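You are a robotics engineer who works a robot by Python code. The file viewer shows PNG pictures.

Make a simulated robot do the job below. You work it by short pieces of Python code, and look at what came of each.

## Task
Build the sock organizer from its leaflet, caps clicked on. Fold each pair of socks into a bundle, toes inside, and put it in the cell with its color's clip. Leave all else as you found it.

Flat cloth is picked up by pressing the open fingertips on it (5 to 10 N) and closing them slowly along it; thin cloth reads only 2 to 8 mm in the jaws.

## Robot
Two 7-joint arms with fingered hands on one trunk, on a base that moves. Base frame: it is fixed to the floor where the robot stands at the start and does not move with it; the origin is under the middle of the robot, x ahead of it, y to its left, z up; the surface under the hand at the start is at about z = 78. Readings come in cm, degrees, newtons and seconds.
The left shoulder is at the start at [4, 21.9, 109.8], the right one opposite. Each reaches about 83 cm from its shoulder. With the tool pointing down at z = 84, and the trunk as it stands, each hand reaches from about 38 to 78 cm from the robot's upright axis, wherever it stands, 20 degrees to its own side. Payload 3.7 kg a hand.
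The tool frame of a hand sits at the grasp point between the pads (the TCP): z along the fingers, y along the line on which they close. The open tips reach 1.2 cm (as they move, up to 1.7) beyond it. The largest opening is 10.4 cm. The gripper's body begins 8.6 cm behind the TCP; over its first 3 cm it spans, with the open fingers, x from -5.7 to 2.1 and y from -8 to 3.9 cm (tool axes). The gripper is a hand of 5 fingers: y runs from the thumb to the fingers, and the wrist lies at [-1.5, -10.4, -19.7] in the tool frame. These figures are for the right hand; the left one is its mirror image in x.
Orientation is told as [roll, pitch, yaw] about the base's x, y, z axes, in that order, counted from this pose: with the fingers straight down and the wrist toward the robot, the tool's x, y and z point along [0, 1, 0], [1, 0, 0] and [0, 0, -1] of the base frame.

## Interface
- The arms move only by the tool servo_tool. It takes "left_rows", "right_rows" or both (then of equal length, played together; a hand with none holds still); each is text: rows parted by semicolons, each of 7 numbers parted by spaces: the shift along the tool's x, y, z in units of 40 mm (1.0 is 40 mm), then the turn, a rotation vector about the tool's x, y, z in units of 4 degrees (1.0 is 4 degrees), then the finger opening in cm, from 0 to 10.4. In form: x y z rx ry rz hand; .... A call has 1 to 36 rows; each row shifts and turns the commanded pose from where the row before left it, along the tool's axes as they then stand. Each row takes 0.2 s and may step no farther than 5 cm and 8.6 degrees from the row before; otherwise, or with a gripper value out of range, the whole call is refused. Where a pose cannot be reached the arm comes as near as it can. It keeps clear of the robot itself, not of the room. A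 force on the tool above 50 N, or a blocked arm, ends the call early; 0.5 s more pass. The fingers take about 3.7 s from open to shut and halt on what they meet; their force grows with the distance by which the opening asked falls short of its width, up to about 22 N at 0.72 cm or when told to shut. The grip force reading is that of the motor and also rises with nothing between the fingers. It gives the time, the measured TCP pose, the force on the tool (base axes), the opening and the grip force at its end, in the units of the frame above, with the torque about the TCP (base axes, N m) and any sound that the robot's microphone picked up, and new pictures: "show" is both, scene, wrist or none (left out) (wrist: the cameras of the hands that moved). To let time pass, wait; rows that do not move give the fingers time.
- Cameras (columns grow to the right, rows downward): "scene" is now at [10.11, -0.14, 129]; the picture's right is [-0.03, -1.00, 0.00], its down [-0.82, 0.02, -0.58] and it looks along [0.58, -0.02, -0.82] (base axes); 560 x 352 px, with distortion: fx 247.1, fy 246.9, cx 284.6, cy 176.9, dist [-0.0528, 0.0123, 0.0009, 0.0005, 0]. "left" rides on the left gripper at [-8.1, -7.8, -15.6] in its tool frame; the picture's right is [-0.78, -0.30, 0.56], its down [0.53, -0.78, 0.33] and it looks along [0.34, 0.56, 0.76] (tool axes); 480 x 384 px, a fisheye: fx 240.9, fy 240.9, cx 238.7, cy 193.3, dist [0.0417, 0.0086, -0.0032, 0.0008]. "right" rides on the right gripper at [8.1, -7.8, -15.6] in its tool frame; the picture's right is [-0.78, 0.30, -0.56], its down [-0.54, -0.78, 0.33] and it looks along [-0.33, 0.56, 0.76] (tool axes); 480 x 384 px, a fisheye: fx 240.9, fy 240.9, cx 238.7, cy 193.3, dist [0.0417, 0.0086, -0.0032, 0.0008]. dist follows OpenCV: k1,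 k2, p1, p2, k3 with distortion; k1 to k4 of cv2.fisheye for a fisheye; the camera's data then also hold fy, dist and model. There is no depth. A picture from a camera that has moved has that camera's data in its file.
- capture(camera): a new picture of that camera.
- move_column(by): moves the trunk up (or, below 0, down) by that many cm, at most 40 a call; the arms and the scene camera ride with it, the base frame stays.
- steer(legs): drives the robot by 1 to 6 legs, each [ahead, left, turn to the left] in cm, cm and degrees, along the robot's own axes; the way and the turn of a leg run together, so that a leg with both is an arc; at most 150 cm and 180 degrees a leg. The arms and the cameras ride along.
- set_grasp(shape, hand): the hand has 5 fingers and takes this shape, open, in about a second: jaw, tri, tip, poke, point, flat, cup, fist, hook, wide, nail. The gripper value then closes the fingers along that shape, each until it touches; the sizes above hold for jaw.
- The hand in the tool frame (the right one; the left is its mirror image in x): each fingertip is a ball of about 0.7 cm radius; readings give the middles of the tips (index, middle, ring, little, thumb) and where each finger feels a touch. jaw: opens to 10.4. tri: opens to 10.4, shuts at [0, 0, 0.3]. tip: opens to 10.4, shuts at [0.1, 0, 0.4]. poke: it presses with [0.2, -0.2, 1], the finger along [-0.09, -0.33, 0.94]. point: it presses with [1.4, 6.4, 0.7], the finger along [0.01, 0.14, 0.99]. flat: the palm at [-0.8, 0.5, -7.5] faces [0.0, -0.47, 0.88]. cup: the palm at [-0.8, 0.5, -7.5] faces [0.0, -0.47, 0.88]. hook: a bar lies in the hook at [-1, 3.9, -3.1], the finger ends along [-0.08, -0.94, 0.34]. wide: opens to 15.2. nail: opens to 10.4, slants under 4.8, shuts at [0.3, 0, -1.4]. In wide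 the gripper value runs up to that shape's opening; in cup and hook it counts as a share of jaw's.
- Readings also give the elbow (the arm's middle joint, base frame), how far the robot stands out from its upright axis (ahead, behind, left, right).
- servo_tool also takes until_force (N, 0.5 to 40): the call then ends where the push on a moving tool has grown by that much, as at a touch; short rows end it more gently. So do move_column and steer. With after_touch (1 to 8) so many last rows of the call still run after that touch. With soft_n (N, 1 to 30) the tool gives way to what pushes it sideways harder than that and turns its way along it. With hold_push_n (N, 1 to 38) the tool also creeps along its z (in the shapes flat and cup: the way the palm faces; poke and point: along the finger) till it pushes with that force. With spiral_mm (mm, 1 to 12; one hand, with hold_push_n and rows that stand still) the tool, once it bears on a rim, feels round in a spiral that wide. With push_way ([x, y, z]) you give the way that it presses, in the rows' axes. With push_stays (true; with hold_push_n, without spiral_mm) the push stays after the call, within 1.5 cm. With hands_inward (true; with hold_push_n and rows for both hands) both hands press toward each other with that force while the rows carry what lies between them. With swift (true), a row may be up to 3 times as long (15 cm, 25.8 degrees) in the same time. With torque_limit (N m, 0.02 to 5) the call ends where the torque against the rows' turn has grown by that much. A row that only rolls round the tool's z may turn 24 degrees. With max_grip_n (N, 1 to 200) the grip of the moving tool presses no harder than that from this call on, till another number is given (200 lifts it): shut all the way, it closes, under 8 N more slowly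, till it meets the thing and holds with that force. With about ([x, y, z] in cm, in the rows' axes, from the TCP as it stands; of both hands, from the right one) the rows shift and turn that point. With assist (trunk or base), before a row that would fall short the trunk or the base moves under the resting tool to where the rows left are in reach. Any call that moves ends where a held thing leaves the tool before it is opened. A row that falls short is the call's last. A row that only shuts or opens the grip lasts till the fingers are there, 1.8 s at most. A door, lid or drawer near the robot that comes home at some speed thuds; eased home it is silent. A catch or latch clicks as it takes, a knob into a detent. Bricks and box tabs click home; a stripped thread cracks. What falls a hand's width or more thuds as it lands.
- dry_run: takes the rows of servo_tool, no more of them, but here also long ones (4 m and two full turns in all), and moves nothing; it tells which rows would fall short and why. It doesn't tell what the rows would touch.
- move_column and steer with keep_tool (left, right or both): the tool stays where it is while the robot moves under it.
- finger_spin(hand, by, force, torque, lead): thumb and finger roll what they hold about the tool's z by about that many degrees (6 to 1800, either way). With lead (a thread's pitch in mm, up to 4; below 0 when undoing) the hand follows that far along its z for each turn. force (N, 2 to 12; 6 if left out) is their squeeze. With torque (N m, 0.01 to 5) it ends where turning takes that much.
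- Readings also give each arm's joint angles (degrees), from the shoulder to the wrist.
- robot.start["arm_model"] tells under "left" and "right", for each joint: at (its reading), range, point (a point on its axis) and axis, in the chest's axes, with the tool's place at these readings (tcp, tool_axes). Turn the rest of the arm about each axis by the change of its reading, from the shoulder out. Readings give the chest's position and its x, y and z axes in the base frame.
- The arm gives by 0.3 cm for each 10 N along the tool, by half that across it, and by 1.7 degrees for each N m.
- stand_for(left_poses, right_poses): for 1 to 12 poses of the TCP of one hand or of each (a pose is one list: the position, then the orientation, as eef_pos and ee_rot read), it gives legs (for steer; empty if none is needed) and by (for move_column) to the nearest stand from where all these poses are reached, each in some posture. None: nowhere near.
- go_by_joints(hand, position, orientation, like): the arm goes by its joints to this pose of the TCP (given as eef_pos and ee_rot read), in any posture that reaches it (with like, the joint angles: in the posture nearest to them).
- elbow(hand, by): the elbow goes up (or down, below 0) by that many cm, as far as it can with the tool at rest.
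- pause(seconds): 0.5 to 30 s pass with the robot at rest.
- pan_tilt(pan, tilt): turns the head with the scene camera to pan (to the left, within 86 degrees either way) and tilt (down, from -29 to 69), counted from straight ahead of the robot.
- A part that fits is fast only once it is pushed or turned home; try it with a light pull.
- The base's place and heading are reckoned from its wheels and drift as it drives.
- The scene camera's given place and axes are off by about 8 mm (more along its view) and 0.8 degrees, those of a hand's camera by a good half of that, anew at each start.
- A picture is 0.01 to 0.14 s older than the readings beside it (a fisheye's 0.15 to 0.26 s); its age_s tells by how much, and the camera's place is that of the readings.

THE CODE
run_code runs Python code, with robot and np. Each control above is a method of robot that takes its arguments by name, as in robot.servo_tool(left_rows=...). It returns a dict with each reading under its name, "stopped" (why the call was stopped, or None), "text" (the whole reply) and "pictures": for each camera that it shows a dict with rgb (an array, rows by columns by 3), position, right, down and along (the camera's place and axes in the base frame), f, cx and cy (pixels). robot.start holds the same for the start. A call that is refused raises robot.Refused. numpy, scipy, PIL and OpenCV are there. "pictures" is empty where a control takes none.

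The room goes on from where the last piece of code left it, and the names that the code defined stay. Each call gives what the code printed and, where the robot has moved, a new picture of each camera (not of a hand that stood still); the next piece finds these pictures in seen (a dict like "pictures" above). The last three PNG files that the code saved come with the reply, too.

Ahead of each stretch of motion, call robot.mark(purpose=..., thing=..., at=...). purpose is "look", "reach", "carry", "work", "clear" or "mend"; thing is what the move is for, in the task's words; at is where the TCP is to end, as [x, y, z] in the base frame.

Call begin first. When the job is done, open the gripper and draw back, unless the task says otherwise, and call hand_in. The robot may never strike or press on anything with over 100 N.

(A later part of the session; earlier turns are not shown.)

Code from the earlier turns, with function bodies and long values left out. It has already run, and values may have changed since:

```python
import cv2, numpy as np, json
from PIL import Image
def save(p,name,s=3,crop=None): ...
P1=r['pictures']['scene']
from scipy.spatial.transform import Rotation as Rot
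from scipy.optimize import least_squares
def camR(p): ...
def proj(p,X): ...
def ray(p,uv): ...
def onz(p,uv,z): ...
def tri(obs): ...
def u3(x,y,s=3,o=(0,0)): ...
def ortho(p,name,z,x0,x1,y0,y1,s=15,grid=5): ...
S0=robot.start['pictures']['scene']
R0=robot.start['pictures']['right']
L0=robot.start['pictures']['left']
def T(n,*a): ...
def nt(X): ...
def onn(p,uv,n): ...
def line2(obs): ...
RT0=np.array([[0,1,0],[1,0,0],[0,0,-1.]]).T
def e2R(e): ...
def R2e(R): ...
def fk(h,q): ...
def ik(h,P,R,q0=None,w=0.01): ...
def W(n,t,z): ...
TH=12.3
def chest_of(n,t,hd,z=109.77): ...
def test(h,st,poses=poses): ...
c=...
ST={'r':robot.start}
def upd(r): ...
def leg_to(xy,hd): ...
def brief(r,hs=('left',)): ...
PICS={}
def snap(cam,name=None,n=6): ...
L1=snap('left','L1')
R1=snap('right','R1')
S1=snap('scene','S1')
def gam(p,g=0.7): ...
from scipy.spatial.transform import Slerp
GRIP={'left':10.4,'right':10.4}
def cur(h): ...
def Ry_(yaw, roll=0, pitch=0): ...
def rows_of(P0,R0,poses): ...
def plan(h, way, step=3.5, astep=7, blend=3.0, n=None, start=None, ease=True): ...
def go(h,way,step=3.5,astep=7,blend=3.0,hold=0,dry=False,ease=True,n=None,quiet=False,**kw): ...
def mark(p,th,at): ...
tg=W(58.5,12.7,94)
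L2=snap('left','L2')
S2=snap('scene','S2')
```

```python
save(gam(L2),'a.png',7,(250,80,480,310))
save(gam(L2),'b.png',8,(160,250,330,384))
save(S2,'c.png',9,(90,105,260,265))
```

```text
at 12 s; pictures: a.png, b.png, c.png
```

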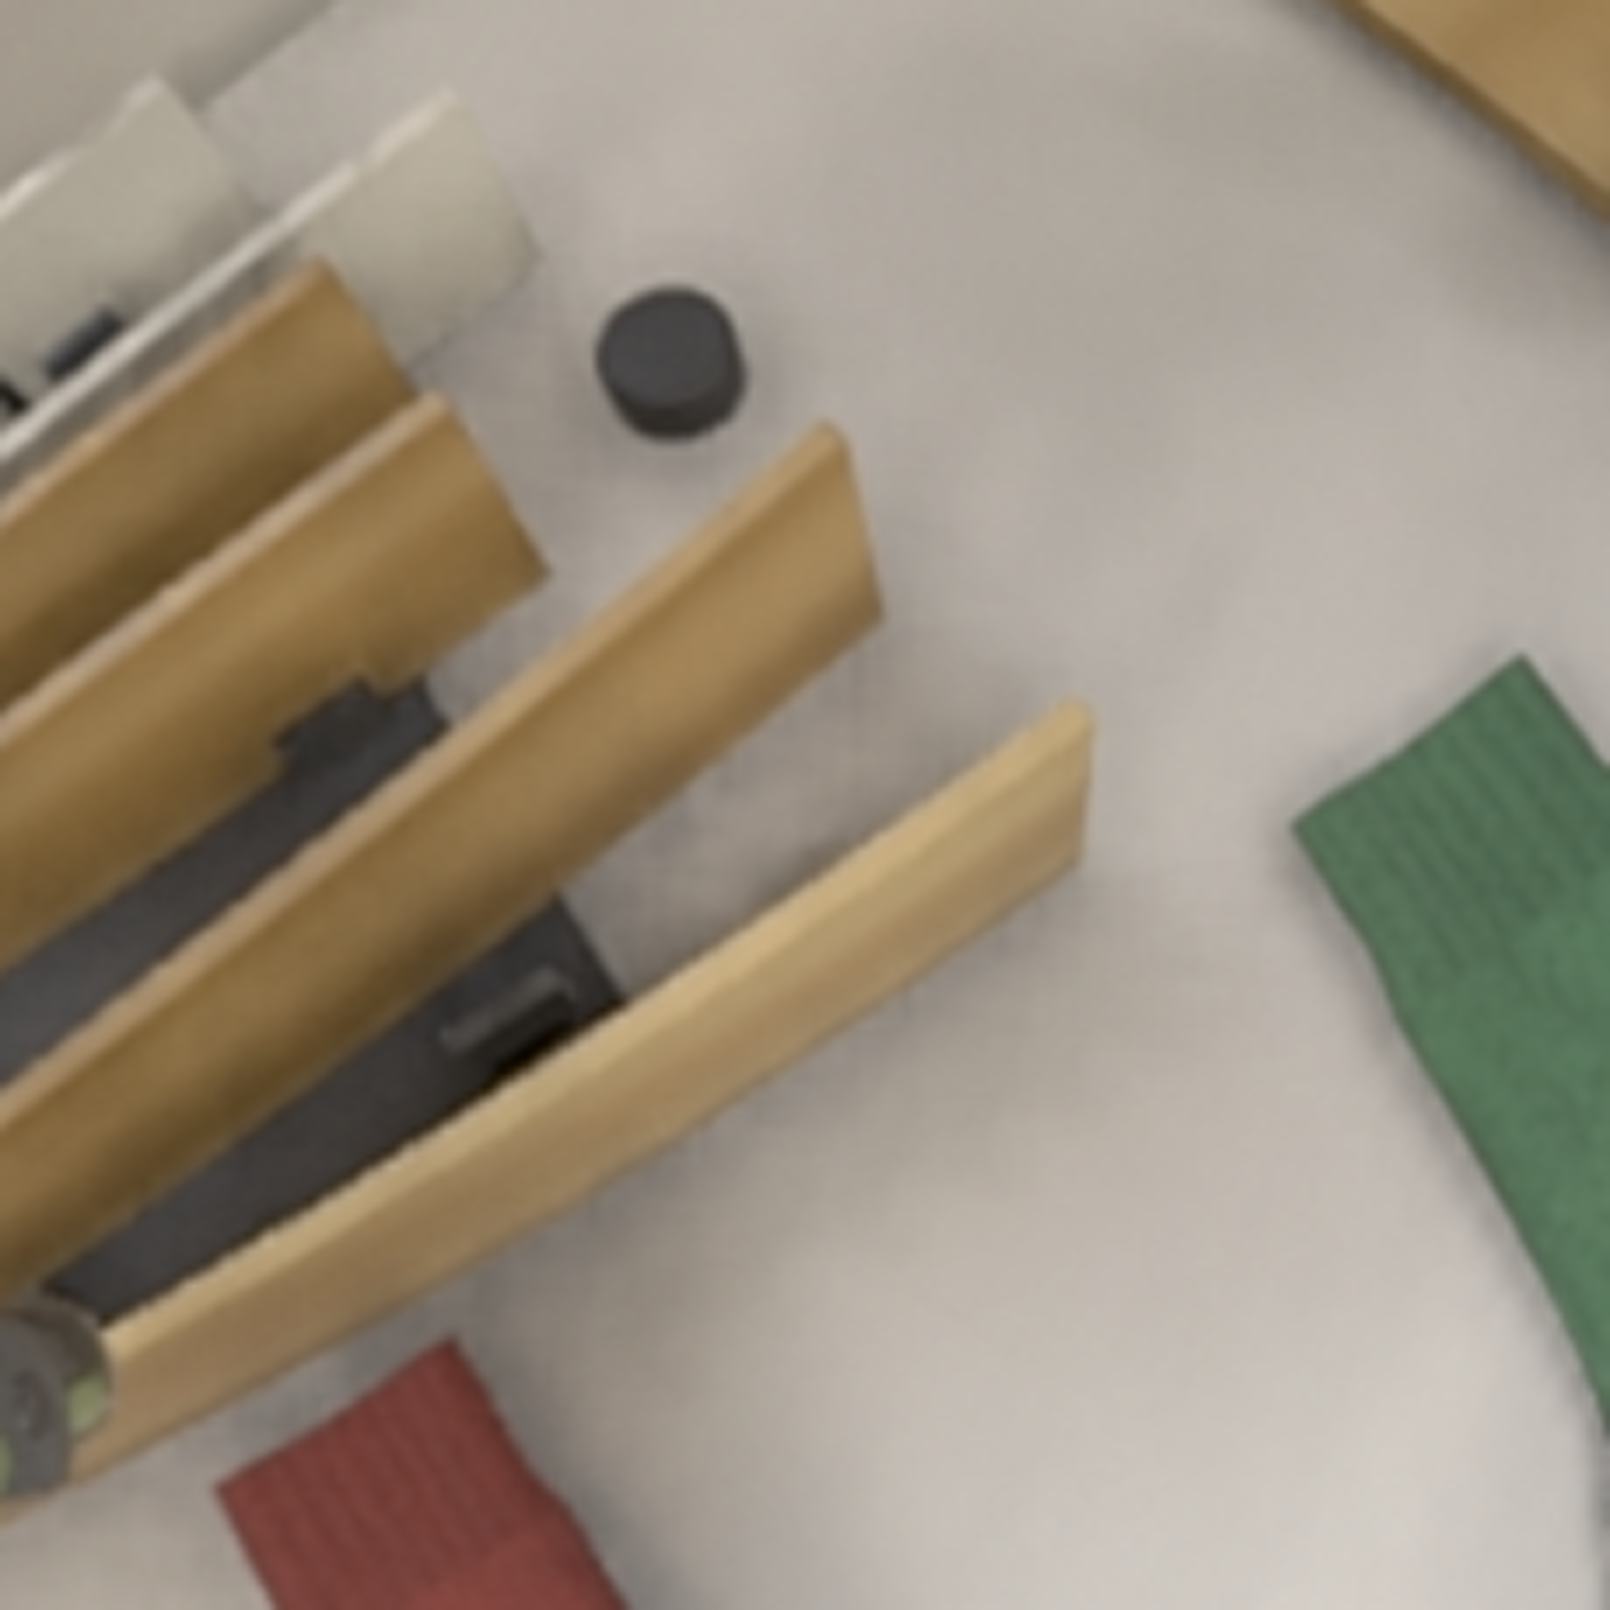

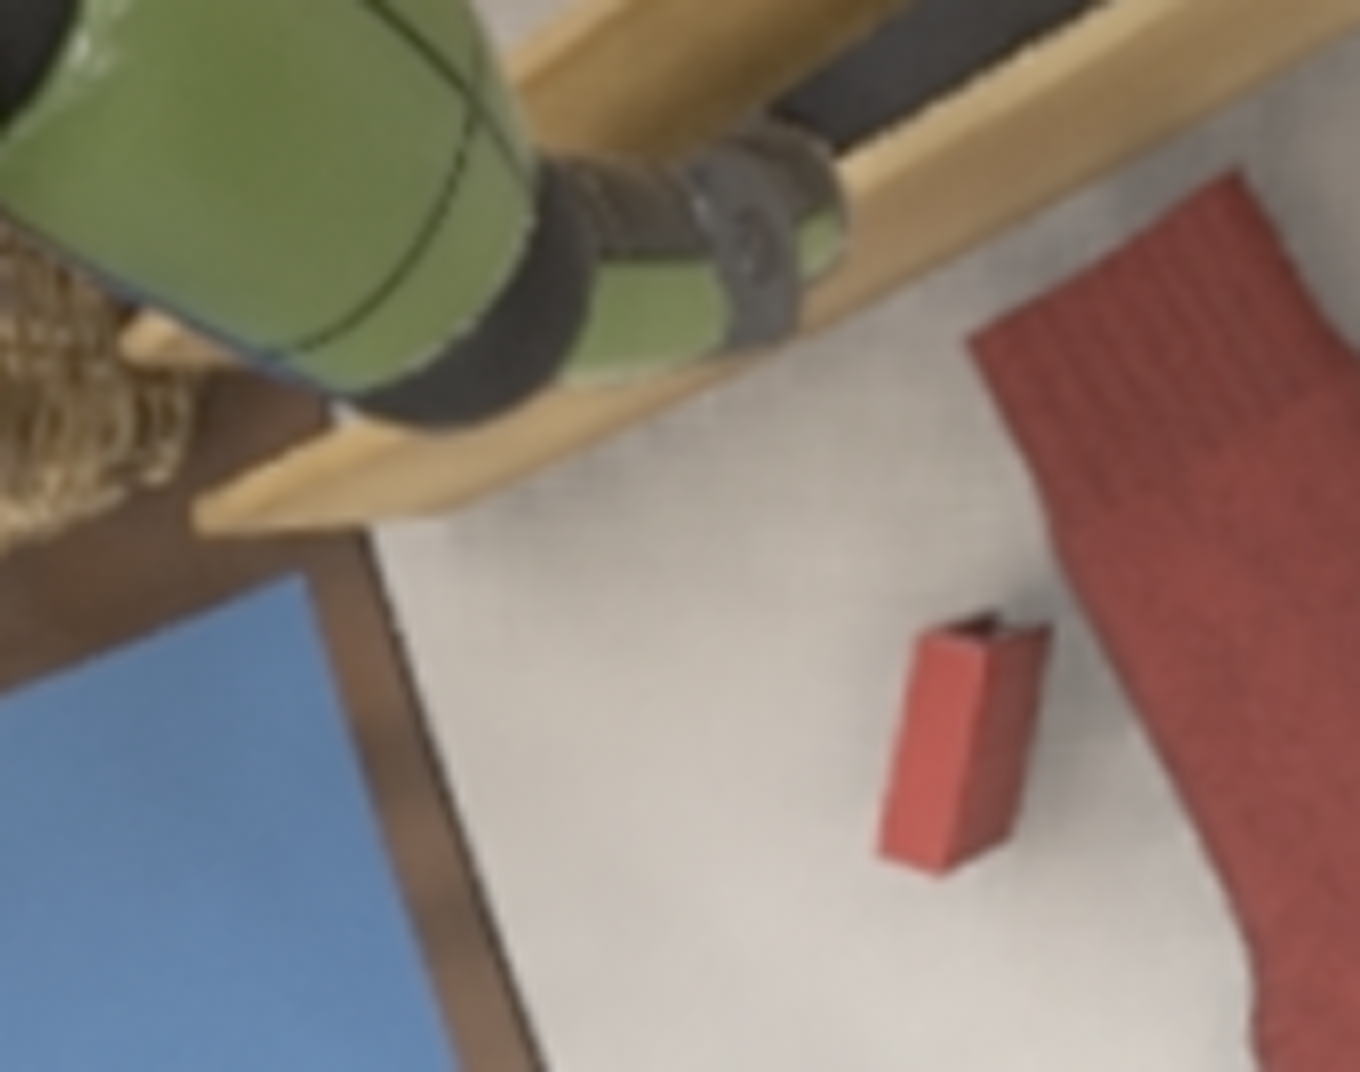

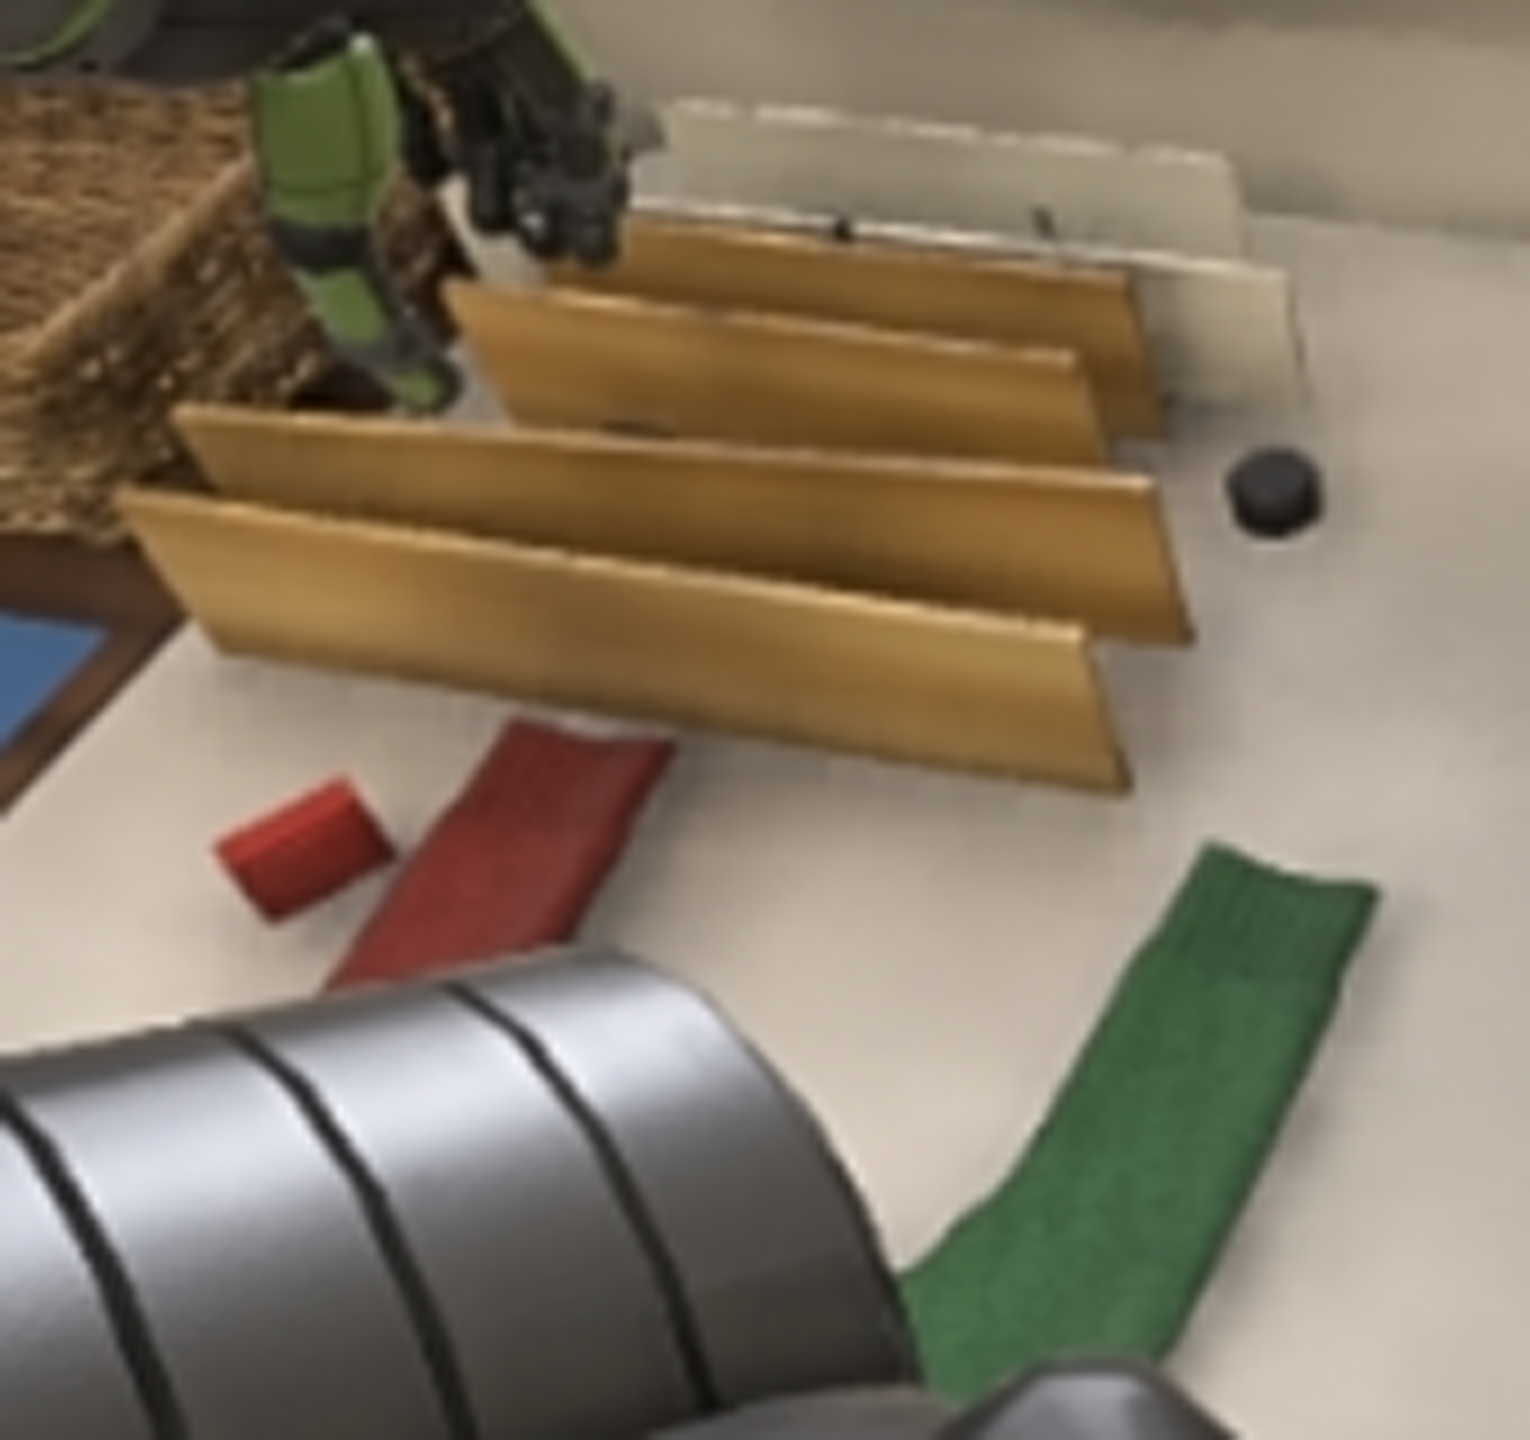

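```python
for k,p,cam in [('S0',S0,'scene'),('R0',R0,'right'),('L0',L0,'left'),('P1',P1,'scene')]:
    p['cam']=cam; p['stand']=0; PICS[k]=p
for k in ('L1','R1','S1','L2','S2'): PICS[k]['stand']=1
OBS=[]
def add(pic,s,o,d,sig=0.6):
    for k,uv in d.items(): OBS.append((pic,k,u3(uv[0],uv[1],s,o),sig))
add('S0',3,(0,0),dict(g1L=(792,428),g1R=(851,423),r1L=(532,474),r1R=(594,462),r2L=(1002,388),r2R=(1054,378),g2L=(1217,352),g2R=(1265,346),g2tL=(1204,561),g2tR=(1244,589),r2tL=(968,631),r2tR=(1006,657),cap2=(1174,569),cap3=(1192,432),hL=(922,272),hB=(1021,227),hF=(1089,324),hR=(1152,238),w1tR=(742,372),w1tL=(351,444),w1bR=(751,427),w1bL=(391,497),w2tR=(728,324),w2tL=(353,410),w3tR=(671,297),w3tL=(422,343),w4tR=(668,273),w4tL=(424,312),d1tR=(709,257),d1tL=(375,313),d2tR=(662,230),d2tL=(436,267),mat1=(340,508),mat2=(8,574),teal=(1299,290),bFL=(934,392)),.7)
add('R0',3,(0,0),dict(g1L=(175,527),g1R=(264,570),r2L=(521,649),r2R=(605,674),g2tL=(596,1068),g2tR=(616,1118),r2tL=(203,1030),r2tR=(233,1093),cap4=(242,298),cap2=(549,1069),w1tR=(123,404),w1bR=(135,478),w2tR=(178,310),w2bR=(182,387),w3tR=(155,210),w4tR=(196,166),d1tR=(280,183),d2tR=(268,104),d2n=(163,104)),.7)
add('R0',8,(120,50),dict(hL=(535,637),hB=(1000,701),hF=(927,1260),bFL=(168,1188)))
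add('L0',3,(0,0),dict(g1L=(1329,400),g1R=(1381,341),hL=(1230,103),mat1=(813,867),mat2=(537,1066),bFL=(1415,241)),.7)
add('L0',6,(210,60),dict(r1L=(840,1017),r1R=(979,867),cap4=(932,257),w1tR=(1288,342),w1tL=(364,1252),w1bR=(1277,485),w1bL=(474,1278),w2tR=(1097,223),w2tL=(286,1152),w2bR=(1115,374),w3tR=(847,251),w3tL=(264,829),w3bR=(892,397),w4tR=(737,189),w4tL=(195,735),d1tR=(779,95),d1tL=(62,820),d1n=(425,447),d2tR=(562,112),d2tL=(82,593),d2n=(440,327),rc1=(886,1180),rc2=(941,1174),rc3=(954,1336),rc4=(899,1340)),.5)
add('P1',3,(0,0),dict(g1L=(281,924),g1R=(357,873),g2L=(695,597),g2R=(727,575),g2tL=(782,787),g2tR=(818,788),r2tL=(599,1019),r2tR=(648,1016),cap2=(757,810),cap3=(709,677),hL=(378,665),hB=(467,574),hF=(573,633),hR=(593,530),teal=(722,519),bFL=(444,782)),.7)
add('L1',5,(200,60),dict(r2L=(949,1241),r2R=(1044,1073),g2L=(1286,562),g2R=(1340,428),cap4=(178,1516),hL=(434,995),hB=(507,584),hF=(983,803),hR=(803,317),teal=(1181,161)),.5)
add('S2',6,(190,100),dict(r2L=(668,657),r2R=(795,680),g2L=(1234,756),g2R=(1372,790),g2tL=(829,1289),g2tR=(872,1403),cap2=(739,1270),cap3=(1029,940),hL=(675,358),hB=(955,322),hF=(950,592),hR=(1244,432),teal=(1566,672),bFL=(524,628),bFR=(1390,753)),.5)
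add('R1',6,(0,20),dict(g2L=(100,1079),g2R=(307,1106),hR=(303,468),teal=(675,858),bFR=(351,1035)),.6)
add('S2',9,(90,105),dict(g1L=(1211,840),g1R=(1382,888),r1L=(513,716),r1R=(677,742),cap4=(1275,492),w1tR=(1082,626),w1tL=(117,487),w1bR=(1130,796),w1bL=(222,654),w2tR=(1153,482),w2tL=(171,407),w2bR=(1192,644),w3tR=(1075,354),w3tL=(445,285),w4tR=(1130,272),d1tR=(1286,273),d1n=(842,228),d2tR=(1226,157),d2n=(1040,208),mat1=(110,630)),.5)
add('L2',7,(250,80),dict(g1L=(1290,826),g1R=(1522,651),r1L=(215,1489),r1R=(451,1335),cap4=(671,363),w1tR=(1083,704),w1bR=(1080,860),w2tR=(835,425),w2bR=(884,616),w3tR=(440,397),w3bR=(551,572),w4tR=(322,260),d1tR=(452,92),d2tR=(155,76)),.5)
add('L2',8,(160,250),dict(w1tL=(194,518),w1bL=(450,516),w2tL=(120,345),rc1=(919,634),rc2=(988,642),rc3=(941,879),rc4=(876,856),mat1=(302,572)),.5)
add('L2',3,(0,0),dict(hL=(1287,133),d1n=(690,484),d2n=(738,394),mat2=(367,1053)),.7)
MOUNT={c:np.zeros(6) for c in ('left','right','scene')}
def corr(p,mt=None,e=None,od=None):
    mt=MOUNT[p['cam']] if mt is None else mt
    C=camR(p).T; u,_,vt=np.linalg.svd(C); C=u@vt
    pos=p['position']+C@mt[:3]; C=C@Rot.from_rotvec(np.radians(mt[3:])).as_matrix()
    if e is not None:
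        pos=pos+e[:3]; C=Rot.from_rotvec(np.radians(e[3:])).as_matrix()@C
    if od is not None:
        Rz=Rot.from_euler('z',od[2],degrees=True).as_matrix(); pos=Rz@pos+[od[0],od[1],0]; C=Rz@C
    q=dict(p); q['position']=pos; q['right'],q['down'],q['along']=C.T; return q
def BA(extra=None,verbose=True):
    pics=sorted({o[0] for o in OBS}); names=sorted({o[1] for o in OBS})
    names=[n for n in names if sum(o[1]==n for o in OBS)>1]; ni={n:i for i,n in enumerate(names)}
    X0=np.array([tri([(PICS[o[0]],o[2]) for o in OBS if o[1]==n])[0] for n in names])
    G={k:(np.array([ni[o[1]] for o in OBS if o[0]==k and o[1] in ni]),np.array([o[2] for o in OBS if o[0]==k and o[1] in ni]),np.array([o[3] for o in OBS if o[0]==k and o[1] in ni])) for k in pics}
    cams=['left','right','scene']
    def unpack(x):
        return {c:x[6*i:6*i+6] for i,c in enumerate(cams)},x[18:21],{k:x[21+6*i:27+6*i] for i,k in enumerate(pics)},x[21+6*len(pics):].reshape(-1,3)
    def f(x):
        mt,od,es,X=unpack(x); out=[]
        for k in pics:
            p=PICS[k]; q=corr(p,mt[p['cam']],es[k],od if p['stand']==0 else None); i,uv,sg=G[k]
            out.append(((proj(q,X[i])-uv)/sg[:,None]).ravel())
        for c in cams: out.append(mt[c]/(np.r_[[.5]*3,[.5]*3] if c=='scene' else np.r_[[.3]*3,[.35]*3]))
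        out.append(od/[.6,.6,.6])
        for k in pics: out.append(es[k]/(np.r_[[.1]*3,[.1]*3] if PICS[k]['cam']=='scene' else np.r_[[.15]*3,[.2]*3]))
        if extra: out.append(extra({n:X[ni[n]] for n in names}))
        return np.concatenate(out)
    s=least_squares(f,np.r_[np.zeros(21+6*len(pics)),X0.ravel()],loss='soft_l1',f_scale=2)
    mt,od,es,X=unpack(s.x); CP={}
    for k in pics:
        p=PICS[k]; q=corr(p,mt[p['cam']],es[k],od if p['stand']==0 else None); i,uv,sg=G[k]; e=proj(q,X[i])-uv; CP[k]=q
        if verbose: print(k,'rms %.2f'%np.sqrt((e**2).mean()),es[k],[(names[j],np.round(v,1).tolist()) for j,v in zip(i,e) if np.abs(v).max()>1.2])
    print(mt,od)
    return mt,{n:X[ni[n]] for n in names},CP
def ex(X):
    lv=lambda ks,s:[(X[k][2]-np.mean([X[j][2] for j in ks]))/s for k in ks]
    return np.array(lv(['hL','hR','hF','hB'],.04)+lv(['w1tR','w1tL','w2tR','w2tL','w3tR','w3tL','w4tR','w4tL'],.05)+lv(['cap2','cap3','cap4'],.05)+lv(['d1tR','d1tL','d2tR','d2tL'],.05))
mt,PT,CP=BA(ex)
for k,v in PT.items(): print(k,nt(v))
```

```text
L0 rms 0.38 [ 0.02  0.09 -0.17 -0.13  0.    0.29] []
L1 rms 0.18 [-0.03  0.15 -0.07 -0.02  0.06  0.22] []
L2 rms 0.31 [ 0.15 -0.2   0.4   0.35  0.06 -1.  ] []
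P1 rms 0.60 [ 0.01 -0.05 -0.   -0.06  0.01 -0.05] [('g2tL', [-1.2, -0.3]), ('teal', [2.6, -0.2])]
R0 rms 0.36 [ 0.01 -0.02 -0.06 -0.02 -0.06 -0.01] []
R1 rms 0.14 [-0.01 -0.02  0.   -0.02 -0.02 -0.01] []
S0 rms 0.46 [-0.05  0.02  0.02  0.03 -0.02 -0.01] [('w1tR', [-0.1, -1.6]), ('w1tL', [0.0, -1.3])]
S2 rms 0.31 [-0.03  0.02 -0.    0.01  0.05  0.06] []
{'left': array([-0.15, -0.14,  0.03, -0.34, -0.26,  0.13]), 'right': array([-0.01,  0.1 ,  0.26,  0.12,  0.24,  0.09]), 'scene': array([-0.65,  0.52, -0.41,  0.16, -0.54, -0.25])} [-0.77  0.19  0.7 ]
bFL [ 58.56 -20.12  77.97]
bFR [ 59.47 -56.81  78.27]
cap2 [ 34.21 -33.3   78.36]
cap3 [ 47.85 -42.18  78.35]
cap4 [72.15 -1.79 78.34]
d1n [76.35 15.43 84.05]
d1tL [75.8  31.98 84.14]
d1tR [76.93 -1.18 84.12]
d2n [82.59 11.53 81.11]
d2tL [82.6  27.   84.13]
d2tR [83.17  3.46 84.15]
g1L [56.6  -5.67 78.3 ]
g1R [ 56.43 -11.31  78.2 ]
g2L [ 57.7  -50.22  78.49]
g2R [ 57.43 -55.8   78.28]
g2tL [ 34.35 -36.25  78.11]
g2tR [ 31.36 -37.9   78.31]
hB [ 82.09 -37.8   79.19]
hF [ 63.44 -38.35  79.19]
hL [ 75.95 -23.83  79.19]
hR [ 76.78 -52.06  79.19]
mat1 [57.47 35.48 77.48]
mat2 [56.55 63.62 77.6 ]
r1L [56.27 18.04 78.69]
r1R [56.86 12.49 78.29]
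r2L [ 57.48 -26.66  78.47]
r2R [ 57.76 -32.27  78.3 ]
r2tL [ 32.86 -15.18  77.97]
r2tR [ 30.13 -17.17  78.2 ]
rc1 [51.8  19.9  80.56]
rc2 [51.16 18.81 80.48]
rc3 [47.81 21.01 80.68]
rc4 [48.53 22.1  80.52]
teal [ 65.93 -65.42  77.66]
w1bL [57.56 30.96 77.47]
w1bR [58.44 -2.17 77.75]
w1tL [57.7  30.64 85.04]
w1tR [58.62 -2.1  85.02]
w2bR [64.52 -1.87 78.21]
w2tL [61.27 31.17 85.11]
w2tR [64.78 -1.85 85.09]
w3bR [69.77  3.09 77.91]
w3tL [69.28 26.51 85.08]
w3tR [69.92  3.12 85.11]
w4tL [73.64 26.55 85.08]
w4tR [74.35  3.24 85.1 ]
at 12 s; pictures: none, as the robot has not moved
```

```python
def w2told(name):
    # map BA world -> told frame of the arm at that picture
    q=CP[name]; p=corr(PICS[name]); A=camR(p).T@camR(q); return lambda X:(np.asarray(X)-q['position'])@A.T+p['position']
f=w2told('L2')
for k in ['w1tL','w1tR','w2tL','w2tR','w1bR']: print(k,nt(f(PT[k])))
a,b=nt(f(PT['w1tL'])),nt(f(PT['w1tR'])); c=(a+b)/2; yaw=np.degrees(np.arctan2(-(a-b)[0],(a-b)[1])); print(c,yaw)
G1=W(c[0]-0.1,c[1],c[2]-2.3)
mark('reach','long wall',G1)
r=go('left',[(G1+[0,0,4.5],Ry_(yaw),2.6)],step=2.0,hold=2)
L3=snap('left','L3'); S3=snap('scene'); save(gam(L3),'a.png',3); save(S3,'c.png',7,(0,60,260,265))
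```

```text
w1tL [57.12 30.59 84.22]
w1tR [58.51 -2.13 84.62]
w2tL [60.68 31.18 84.29]
w2tR [64.66 -1.79 84.7 ]
w1bR [58.35 -2.29 77.35]
[57.81 14.23 84.42] 2.434618270410495
t 14.5 stopped None base [16.23, -29.76, -17.6] chest z 109.79
left pos [53.28, 26.07, 86.86] nt [57.61 14.12 86.86] rot [-0.2, 0.3, 14.4] F [0.2, -0.4, -0.1] M [0.06, 0.01, 0.04] w 2.45 gf 0.0 q [-30.5, 38.4, 79.5, 109.1, 56.8, -92.8, -8.2] elb [22.19, 13.49, 89.31]
  | left_mean force: [-0.21, -0.07, -0.02]
  | right_mean force: [-0.04, -0.09, 0.07]
  | left joints allow a turn about the tool's z of: [120.0, -70.0]
at 14 s; pictures: scene, left, a.png, c.png
```

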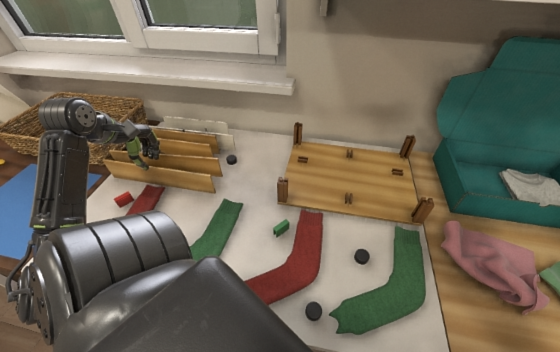

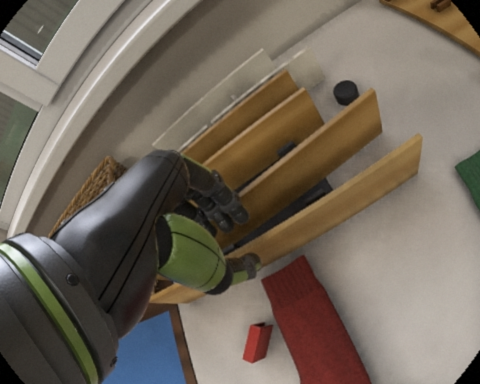

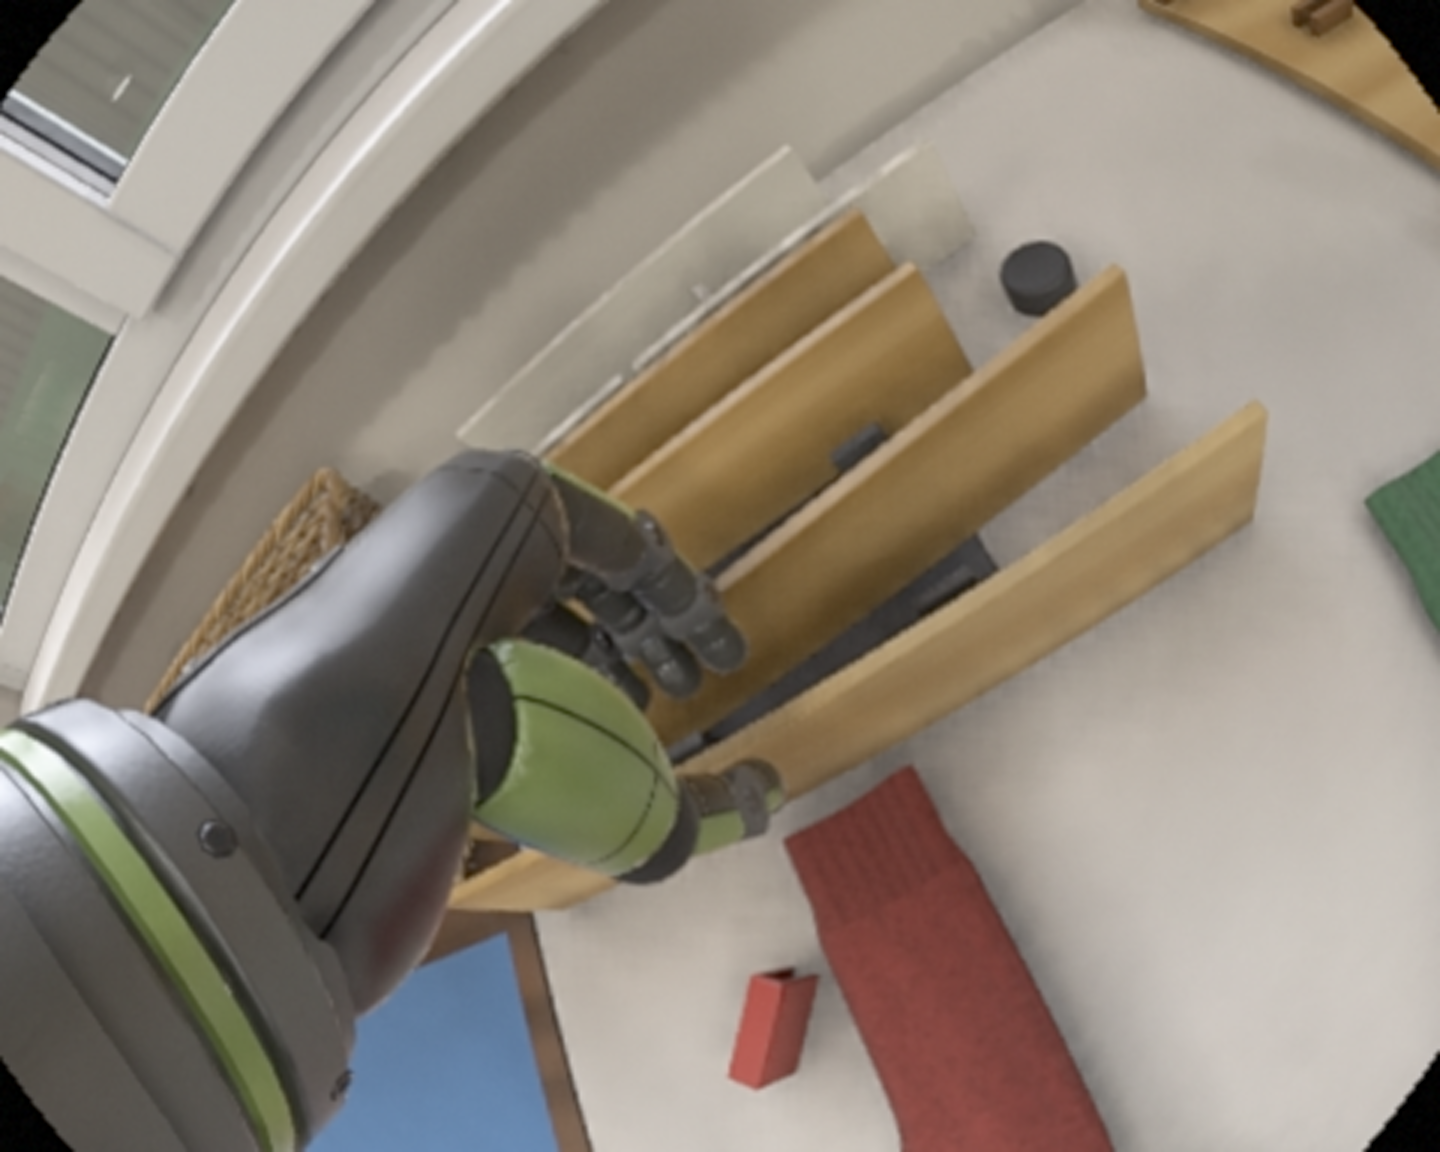

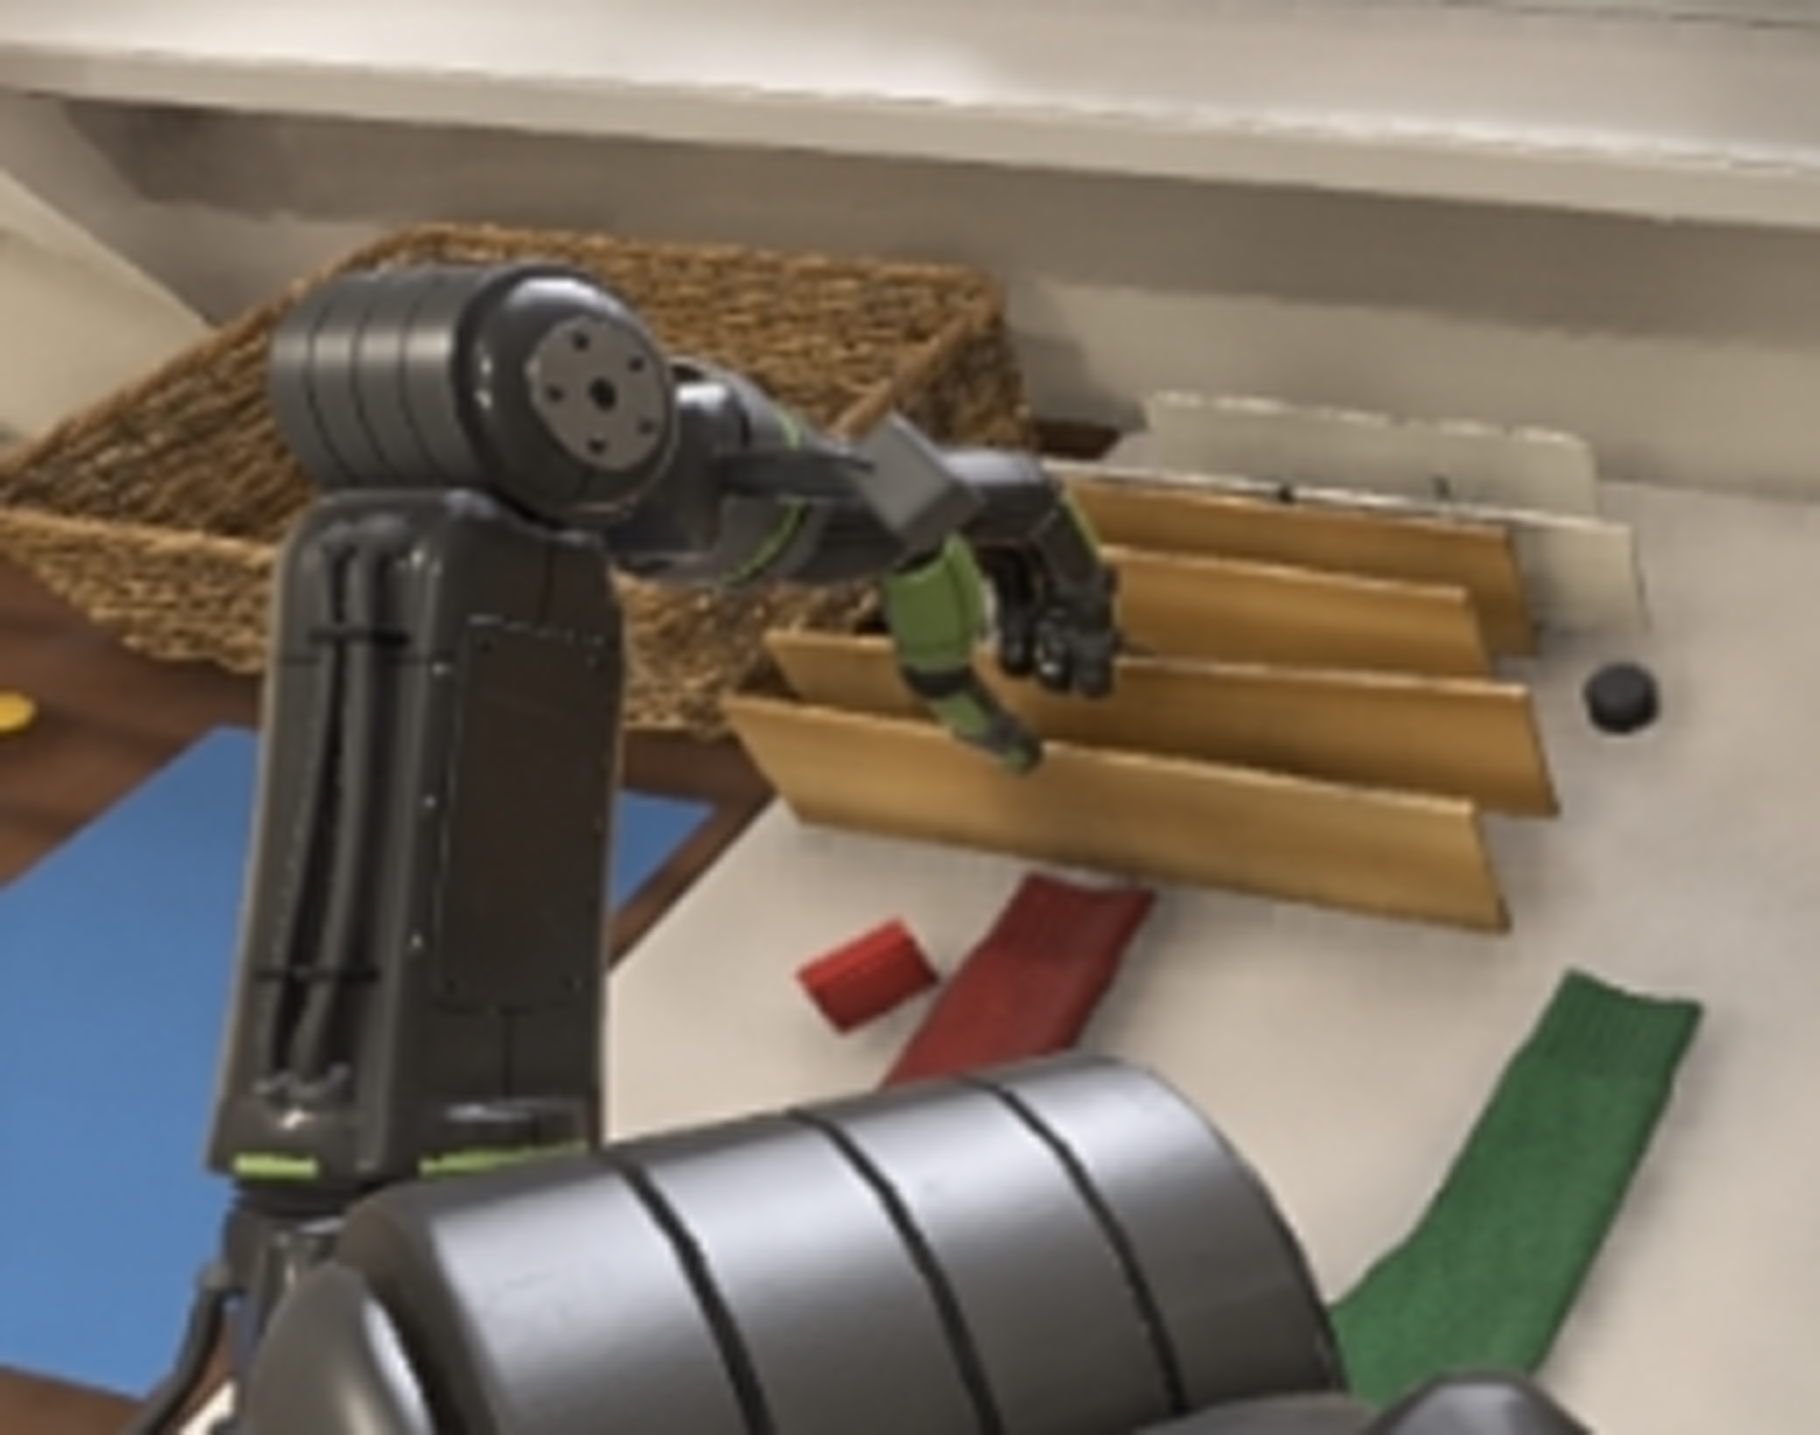

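```python
L3['stand']=1
def overlay(p,name,s,crop,pts=(),lines=(),circ=(),g=0.7):
    x0,y0,x1,y1=crop; im=cv2.resize(np.ascontiguousarray(gam(p,g)[y0:y1,x0:x1]),None,fx=s,fy=s,interpolation=cv2.INTER_CUBIC)
    def px(X): return (proj(p,X)-[x0,y0]+.5)*s-.5
    for X in pts:
        u=px(np.array(X)); cv2.drawMarker(im,(int(round(u[0])),int(round(u[1]))),(255,0,255),cv2.MARKER_CROSS,9,1)
    for ln in lines:
        a,b=ln[:2]; col=ln[2] if len(ln)>2 else (0,255,255)
        u=px(np.linspace(a,b,12)); cv2.polylines(im,[np.round(u*16).astype(np.int32)],False,col,1,cv2.LINE_AA,4)
    for X,rad in circ:
        u=px(np.array(X)); rr=rad/np.linalg.norm(X-p['position'])*p['f']*s; cv2.circle(im,(int(u[0]*16),int(u[1]*16)),int(rr*16),(255,255,0),1,cv2.LINE_AA,4)
    if name: Image.fromarray(im).save(name)
    return im
def tipsW(p): return p['tcp']+p['tips']@p['R'].T
q=corr(L3)
overlay(q,'a.png',6,(130,70,440,320),pts=[f(PT[k]) for k in PT if k[0] in 'wdrgc'],circ=[(X,.7) for X in tipsW(L3)])
print(L3['tips'])
print(robot.dry_run(left_rows='0 0 0 0 0 0 2.6')['text']); print(tipsW(L3))
```

```text
[[-0.61  2.    0.42]
 [ 1.1   1.99  0.45]
 [ 2.6   2.08  0.02]
 [ 4.26  2.37 -1.13]
 [-0.03 -2.1   0.21]]
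every row is in reach
left fingertips at the last pose, as now bent (base frame): [[55.4, 26.0, 86.4], [54.9, 27.7, 86.4], [54.6, 29.2, 86.8], [54.4, 30.8, 88.0], [51.3, 25.6, 86.5]]
[[55.37 25.97 86.43]
 [54.93 27.63 86.4 ]
 [54.65 29.11 86.82]
 [54.52 30.79 87.96]
 [51.25 25.52 86.66]]
at 14 s; pictures: scene, a.png
```

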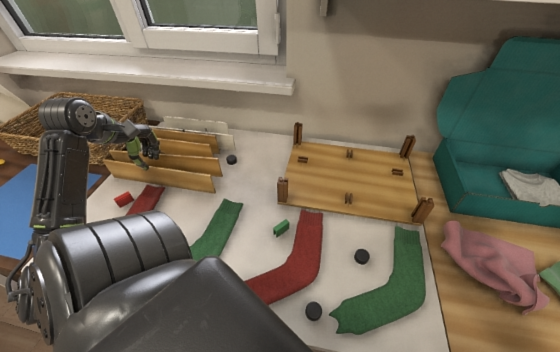

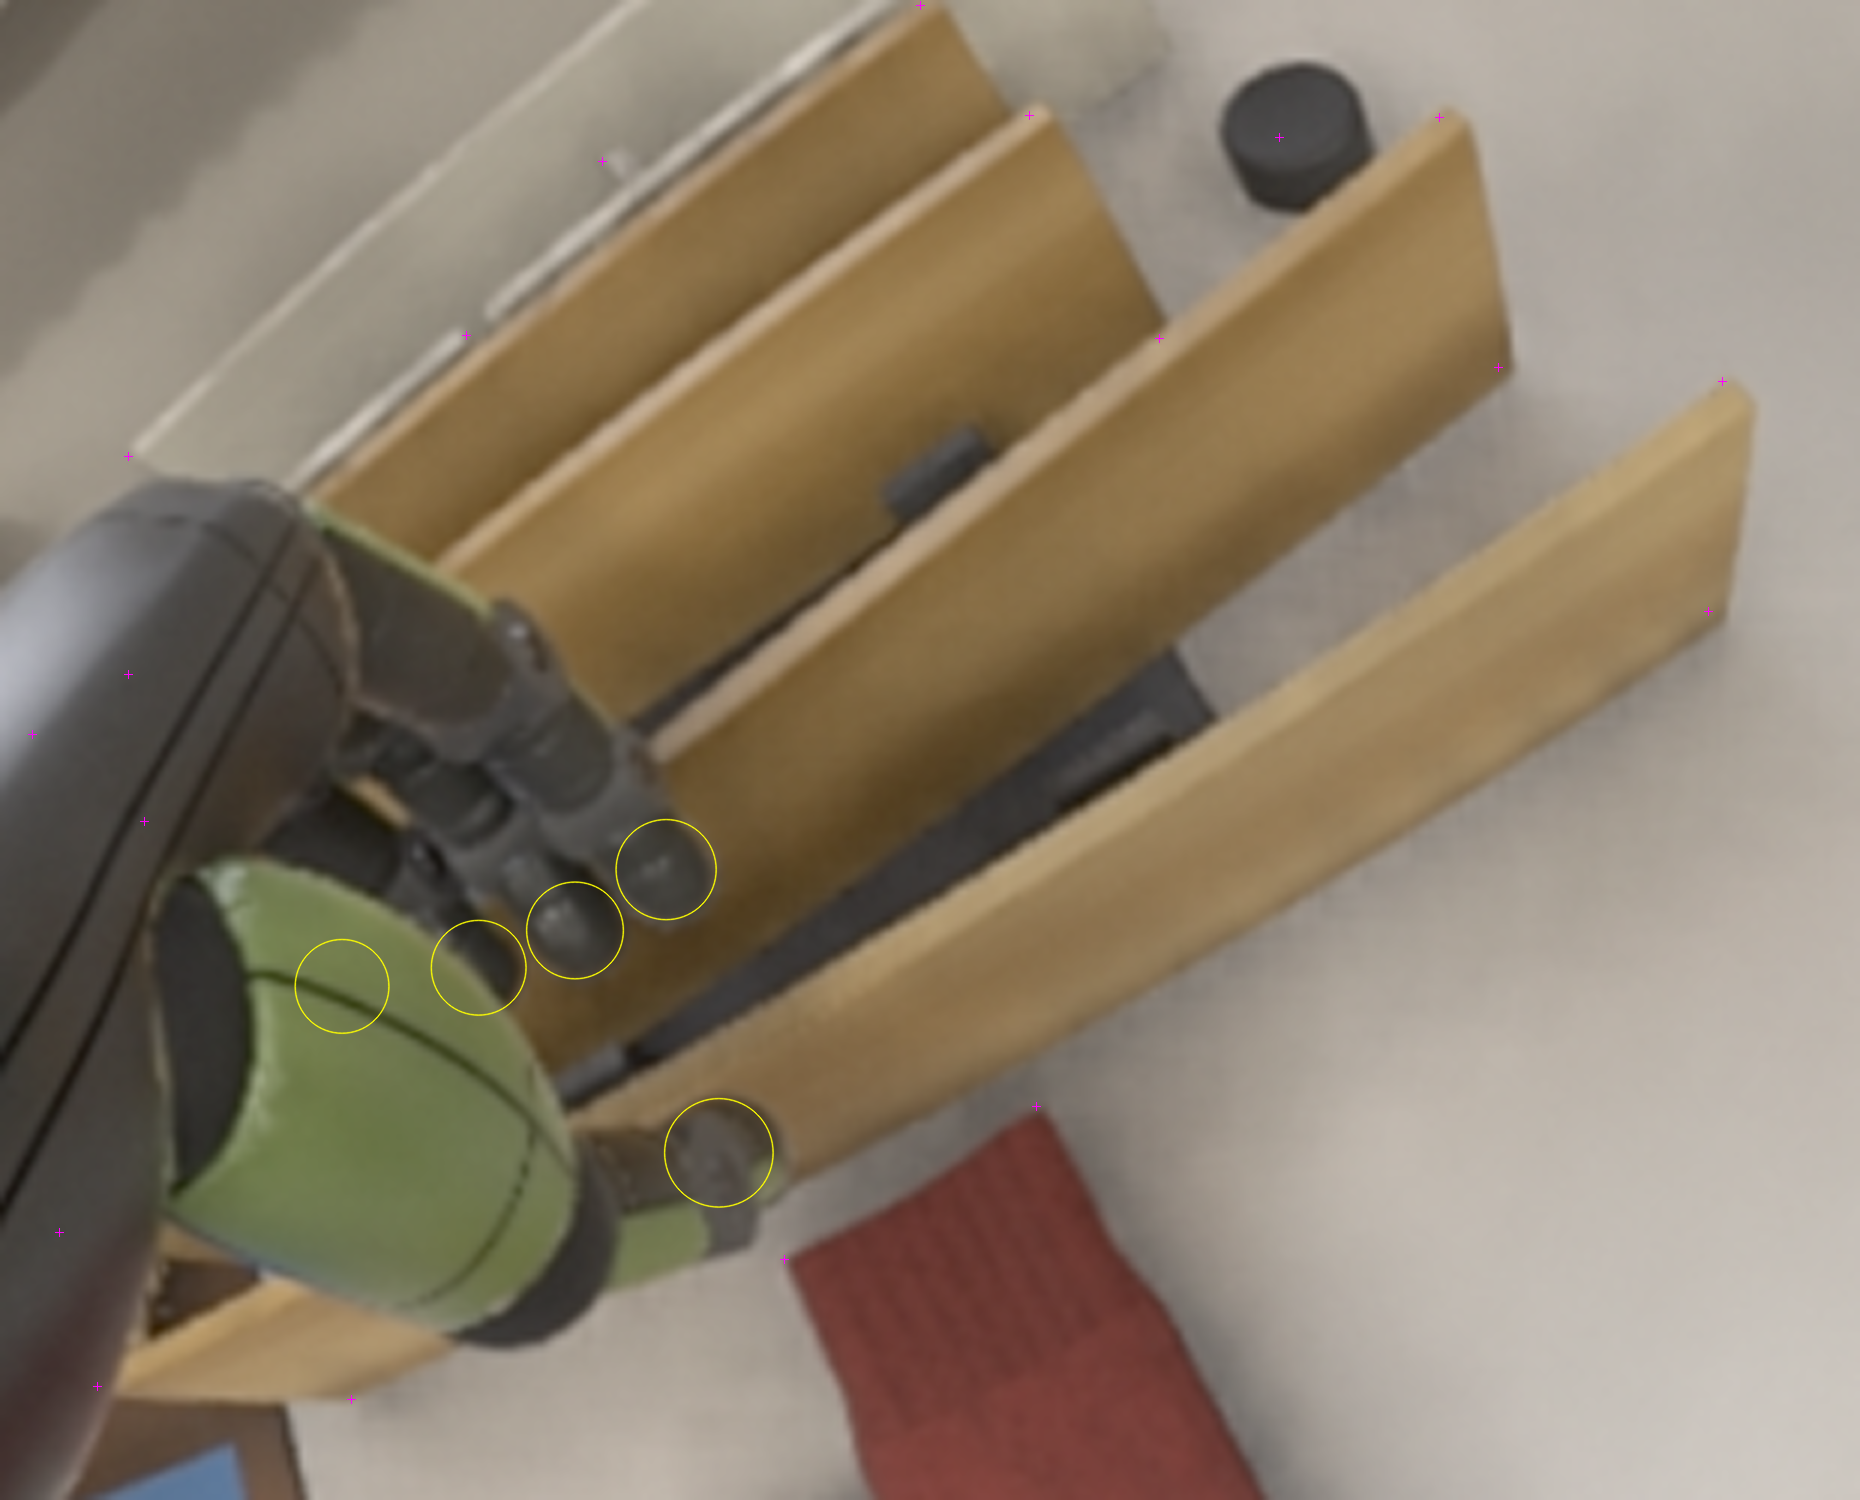

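```python
G1=W(57.8,14.1,82.2)
mark('reach','long wall',G1)
r=go('left',[(G1,Ry_(2.4),2.6)],step=1.2,until_force=6)
def grip(h,w,rows=1,**kw):
    r=upd(robot.servo_tool(**{h+'_rows':';'.join(['0 0 0 0 0 0 %.2f'%w]*rows)},**kw)); GRIP[h]=w; brief(r,(h,)); print('  tips',r[h+'_fingertips']); return r
if not r['stopped']:
    r=grip('left',0,3)
L4=snap('left','L4'); save(gam(L4),'a.png',3)
```

```text
t 16.9 stopped None base [16.23, -29.76, -17.6] chest z 109.79
left pos [53.5, 26.19, 82.14] nt [57.85 14.19 82.14] rot [0.4, 0.0, 14.9] F [-0.6, 0.0, -0.1] M [0.01, -0.08, 0.01] w 2.45 gf 0.2 q [-29.7, 33.5, 74.6, 107.6, 53.1, -86.0, -11.1] elb [21.1, 11.6, 87.51]
  | left joints allow a turn about the tool's z of: [170.0, -70.0]
t 18.9 stopped None base [16.22, -29.76, -17.6] chest z 109.79
left pos [53.43, 26.16, 82.12] nt [57.78 14.18 82.12] rot [0.3, 0.2, 14.7] F [-1.7, -0.2, -0.2] M [0.02, -0.01, -0.04] w 0.0 gf 22.0 q [-29.7, 33.6, 74.7, 107.5, 53.3, -86.1, -11.2] elb [21.09, 11.62, 87.6]
  | left_mean force: [-1.05, -0.21, 0.19]
  | left_touch: [[-1.01, 0.32, 0.45], [1.13, 0.28, 0.27], [2.69, 0.14, -0.04], [4.12, 0.08, -1.3], [-0.1, -0.31, 0.42]]
  | right_mean force: [-0.1, -0.06, 0.07]
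  | left joints allow a turn about the tool's z of: [170.0, -70.0]
  tips [[-0.97, 0.68, 0.44], [1.12, 0.65, 0.33], [2.71, 0.69, 0.16], [4.2, 0.63, -1.19], [-0.17, -0.78, 0.23]]
at 19 s; pictures: scene, left, a.png
```

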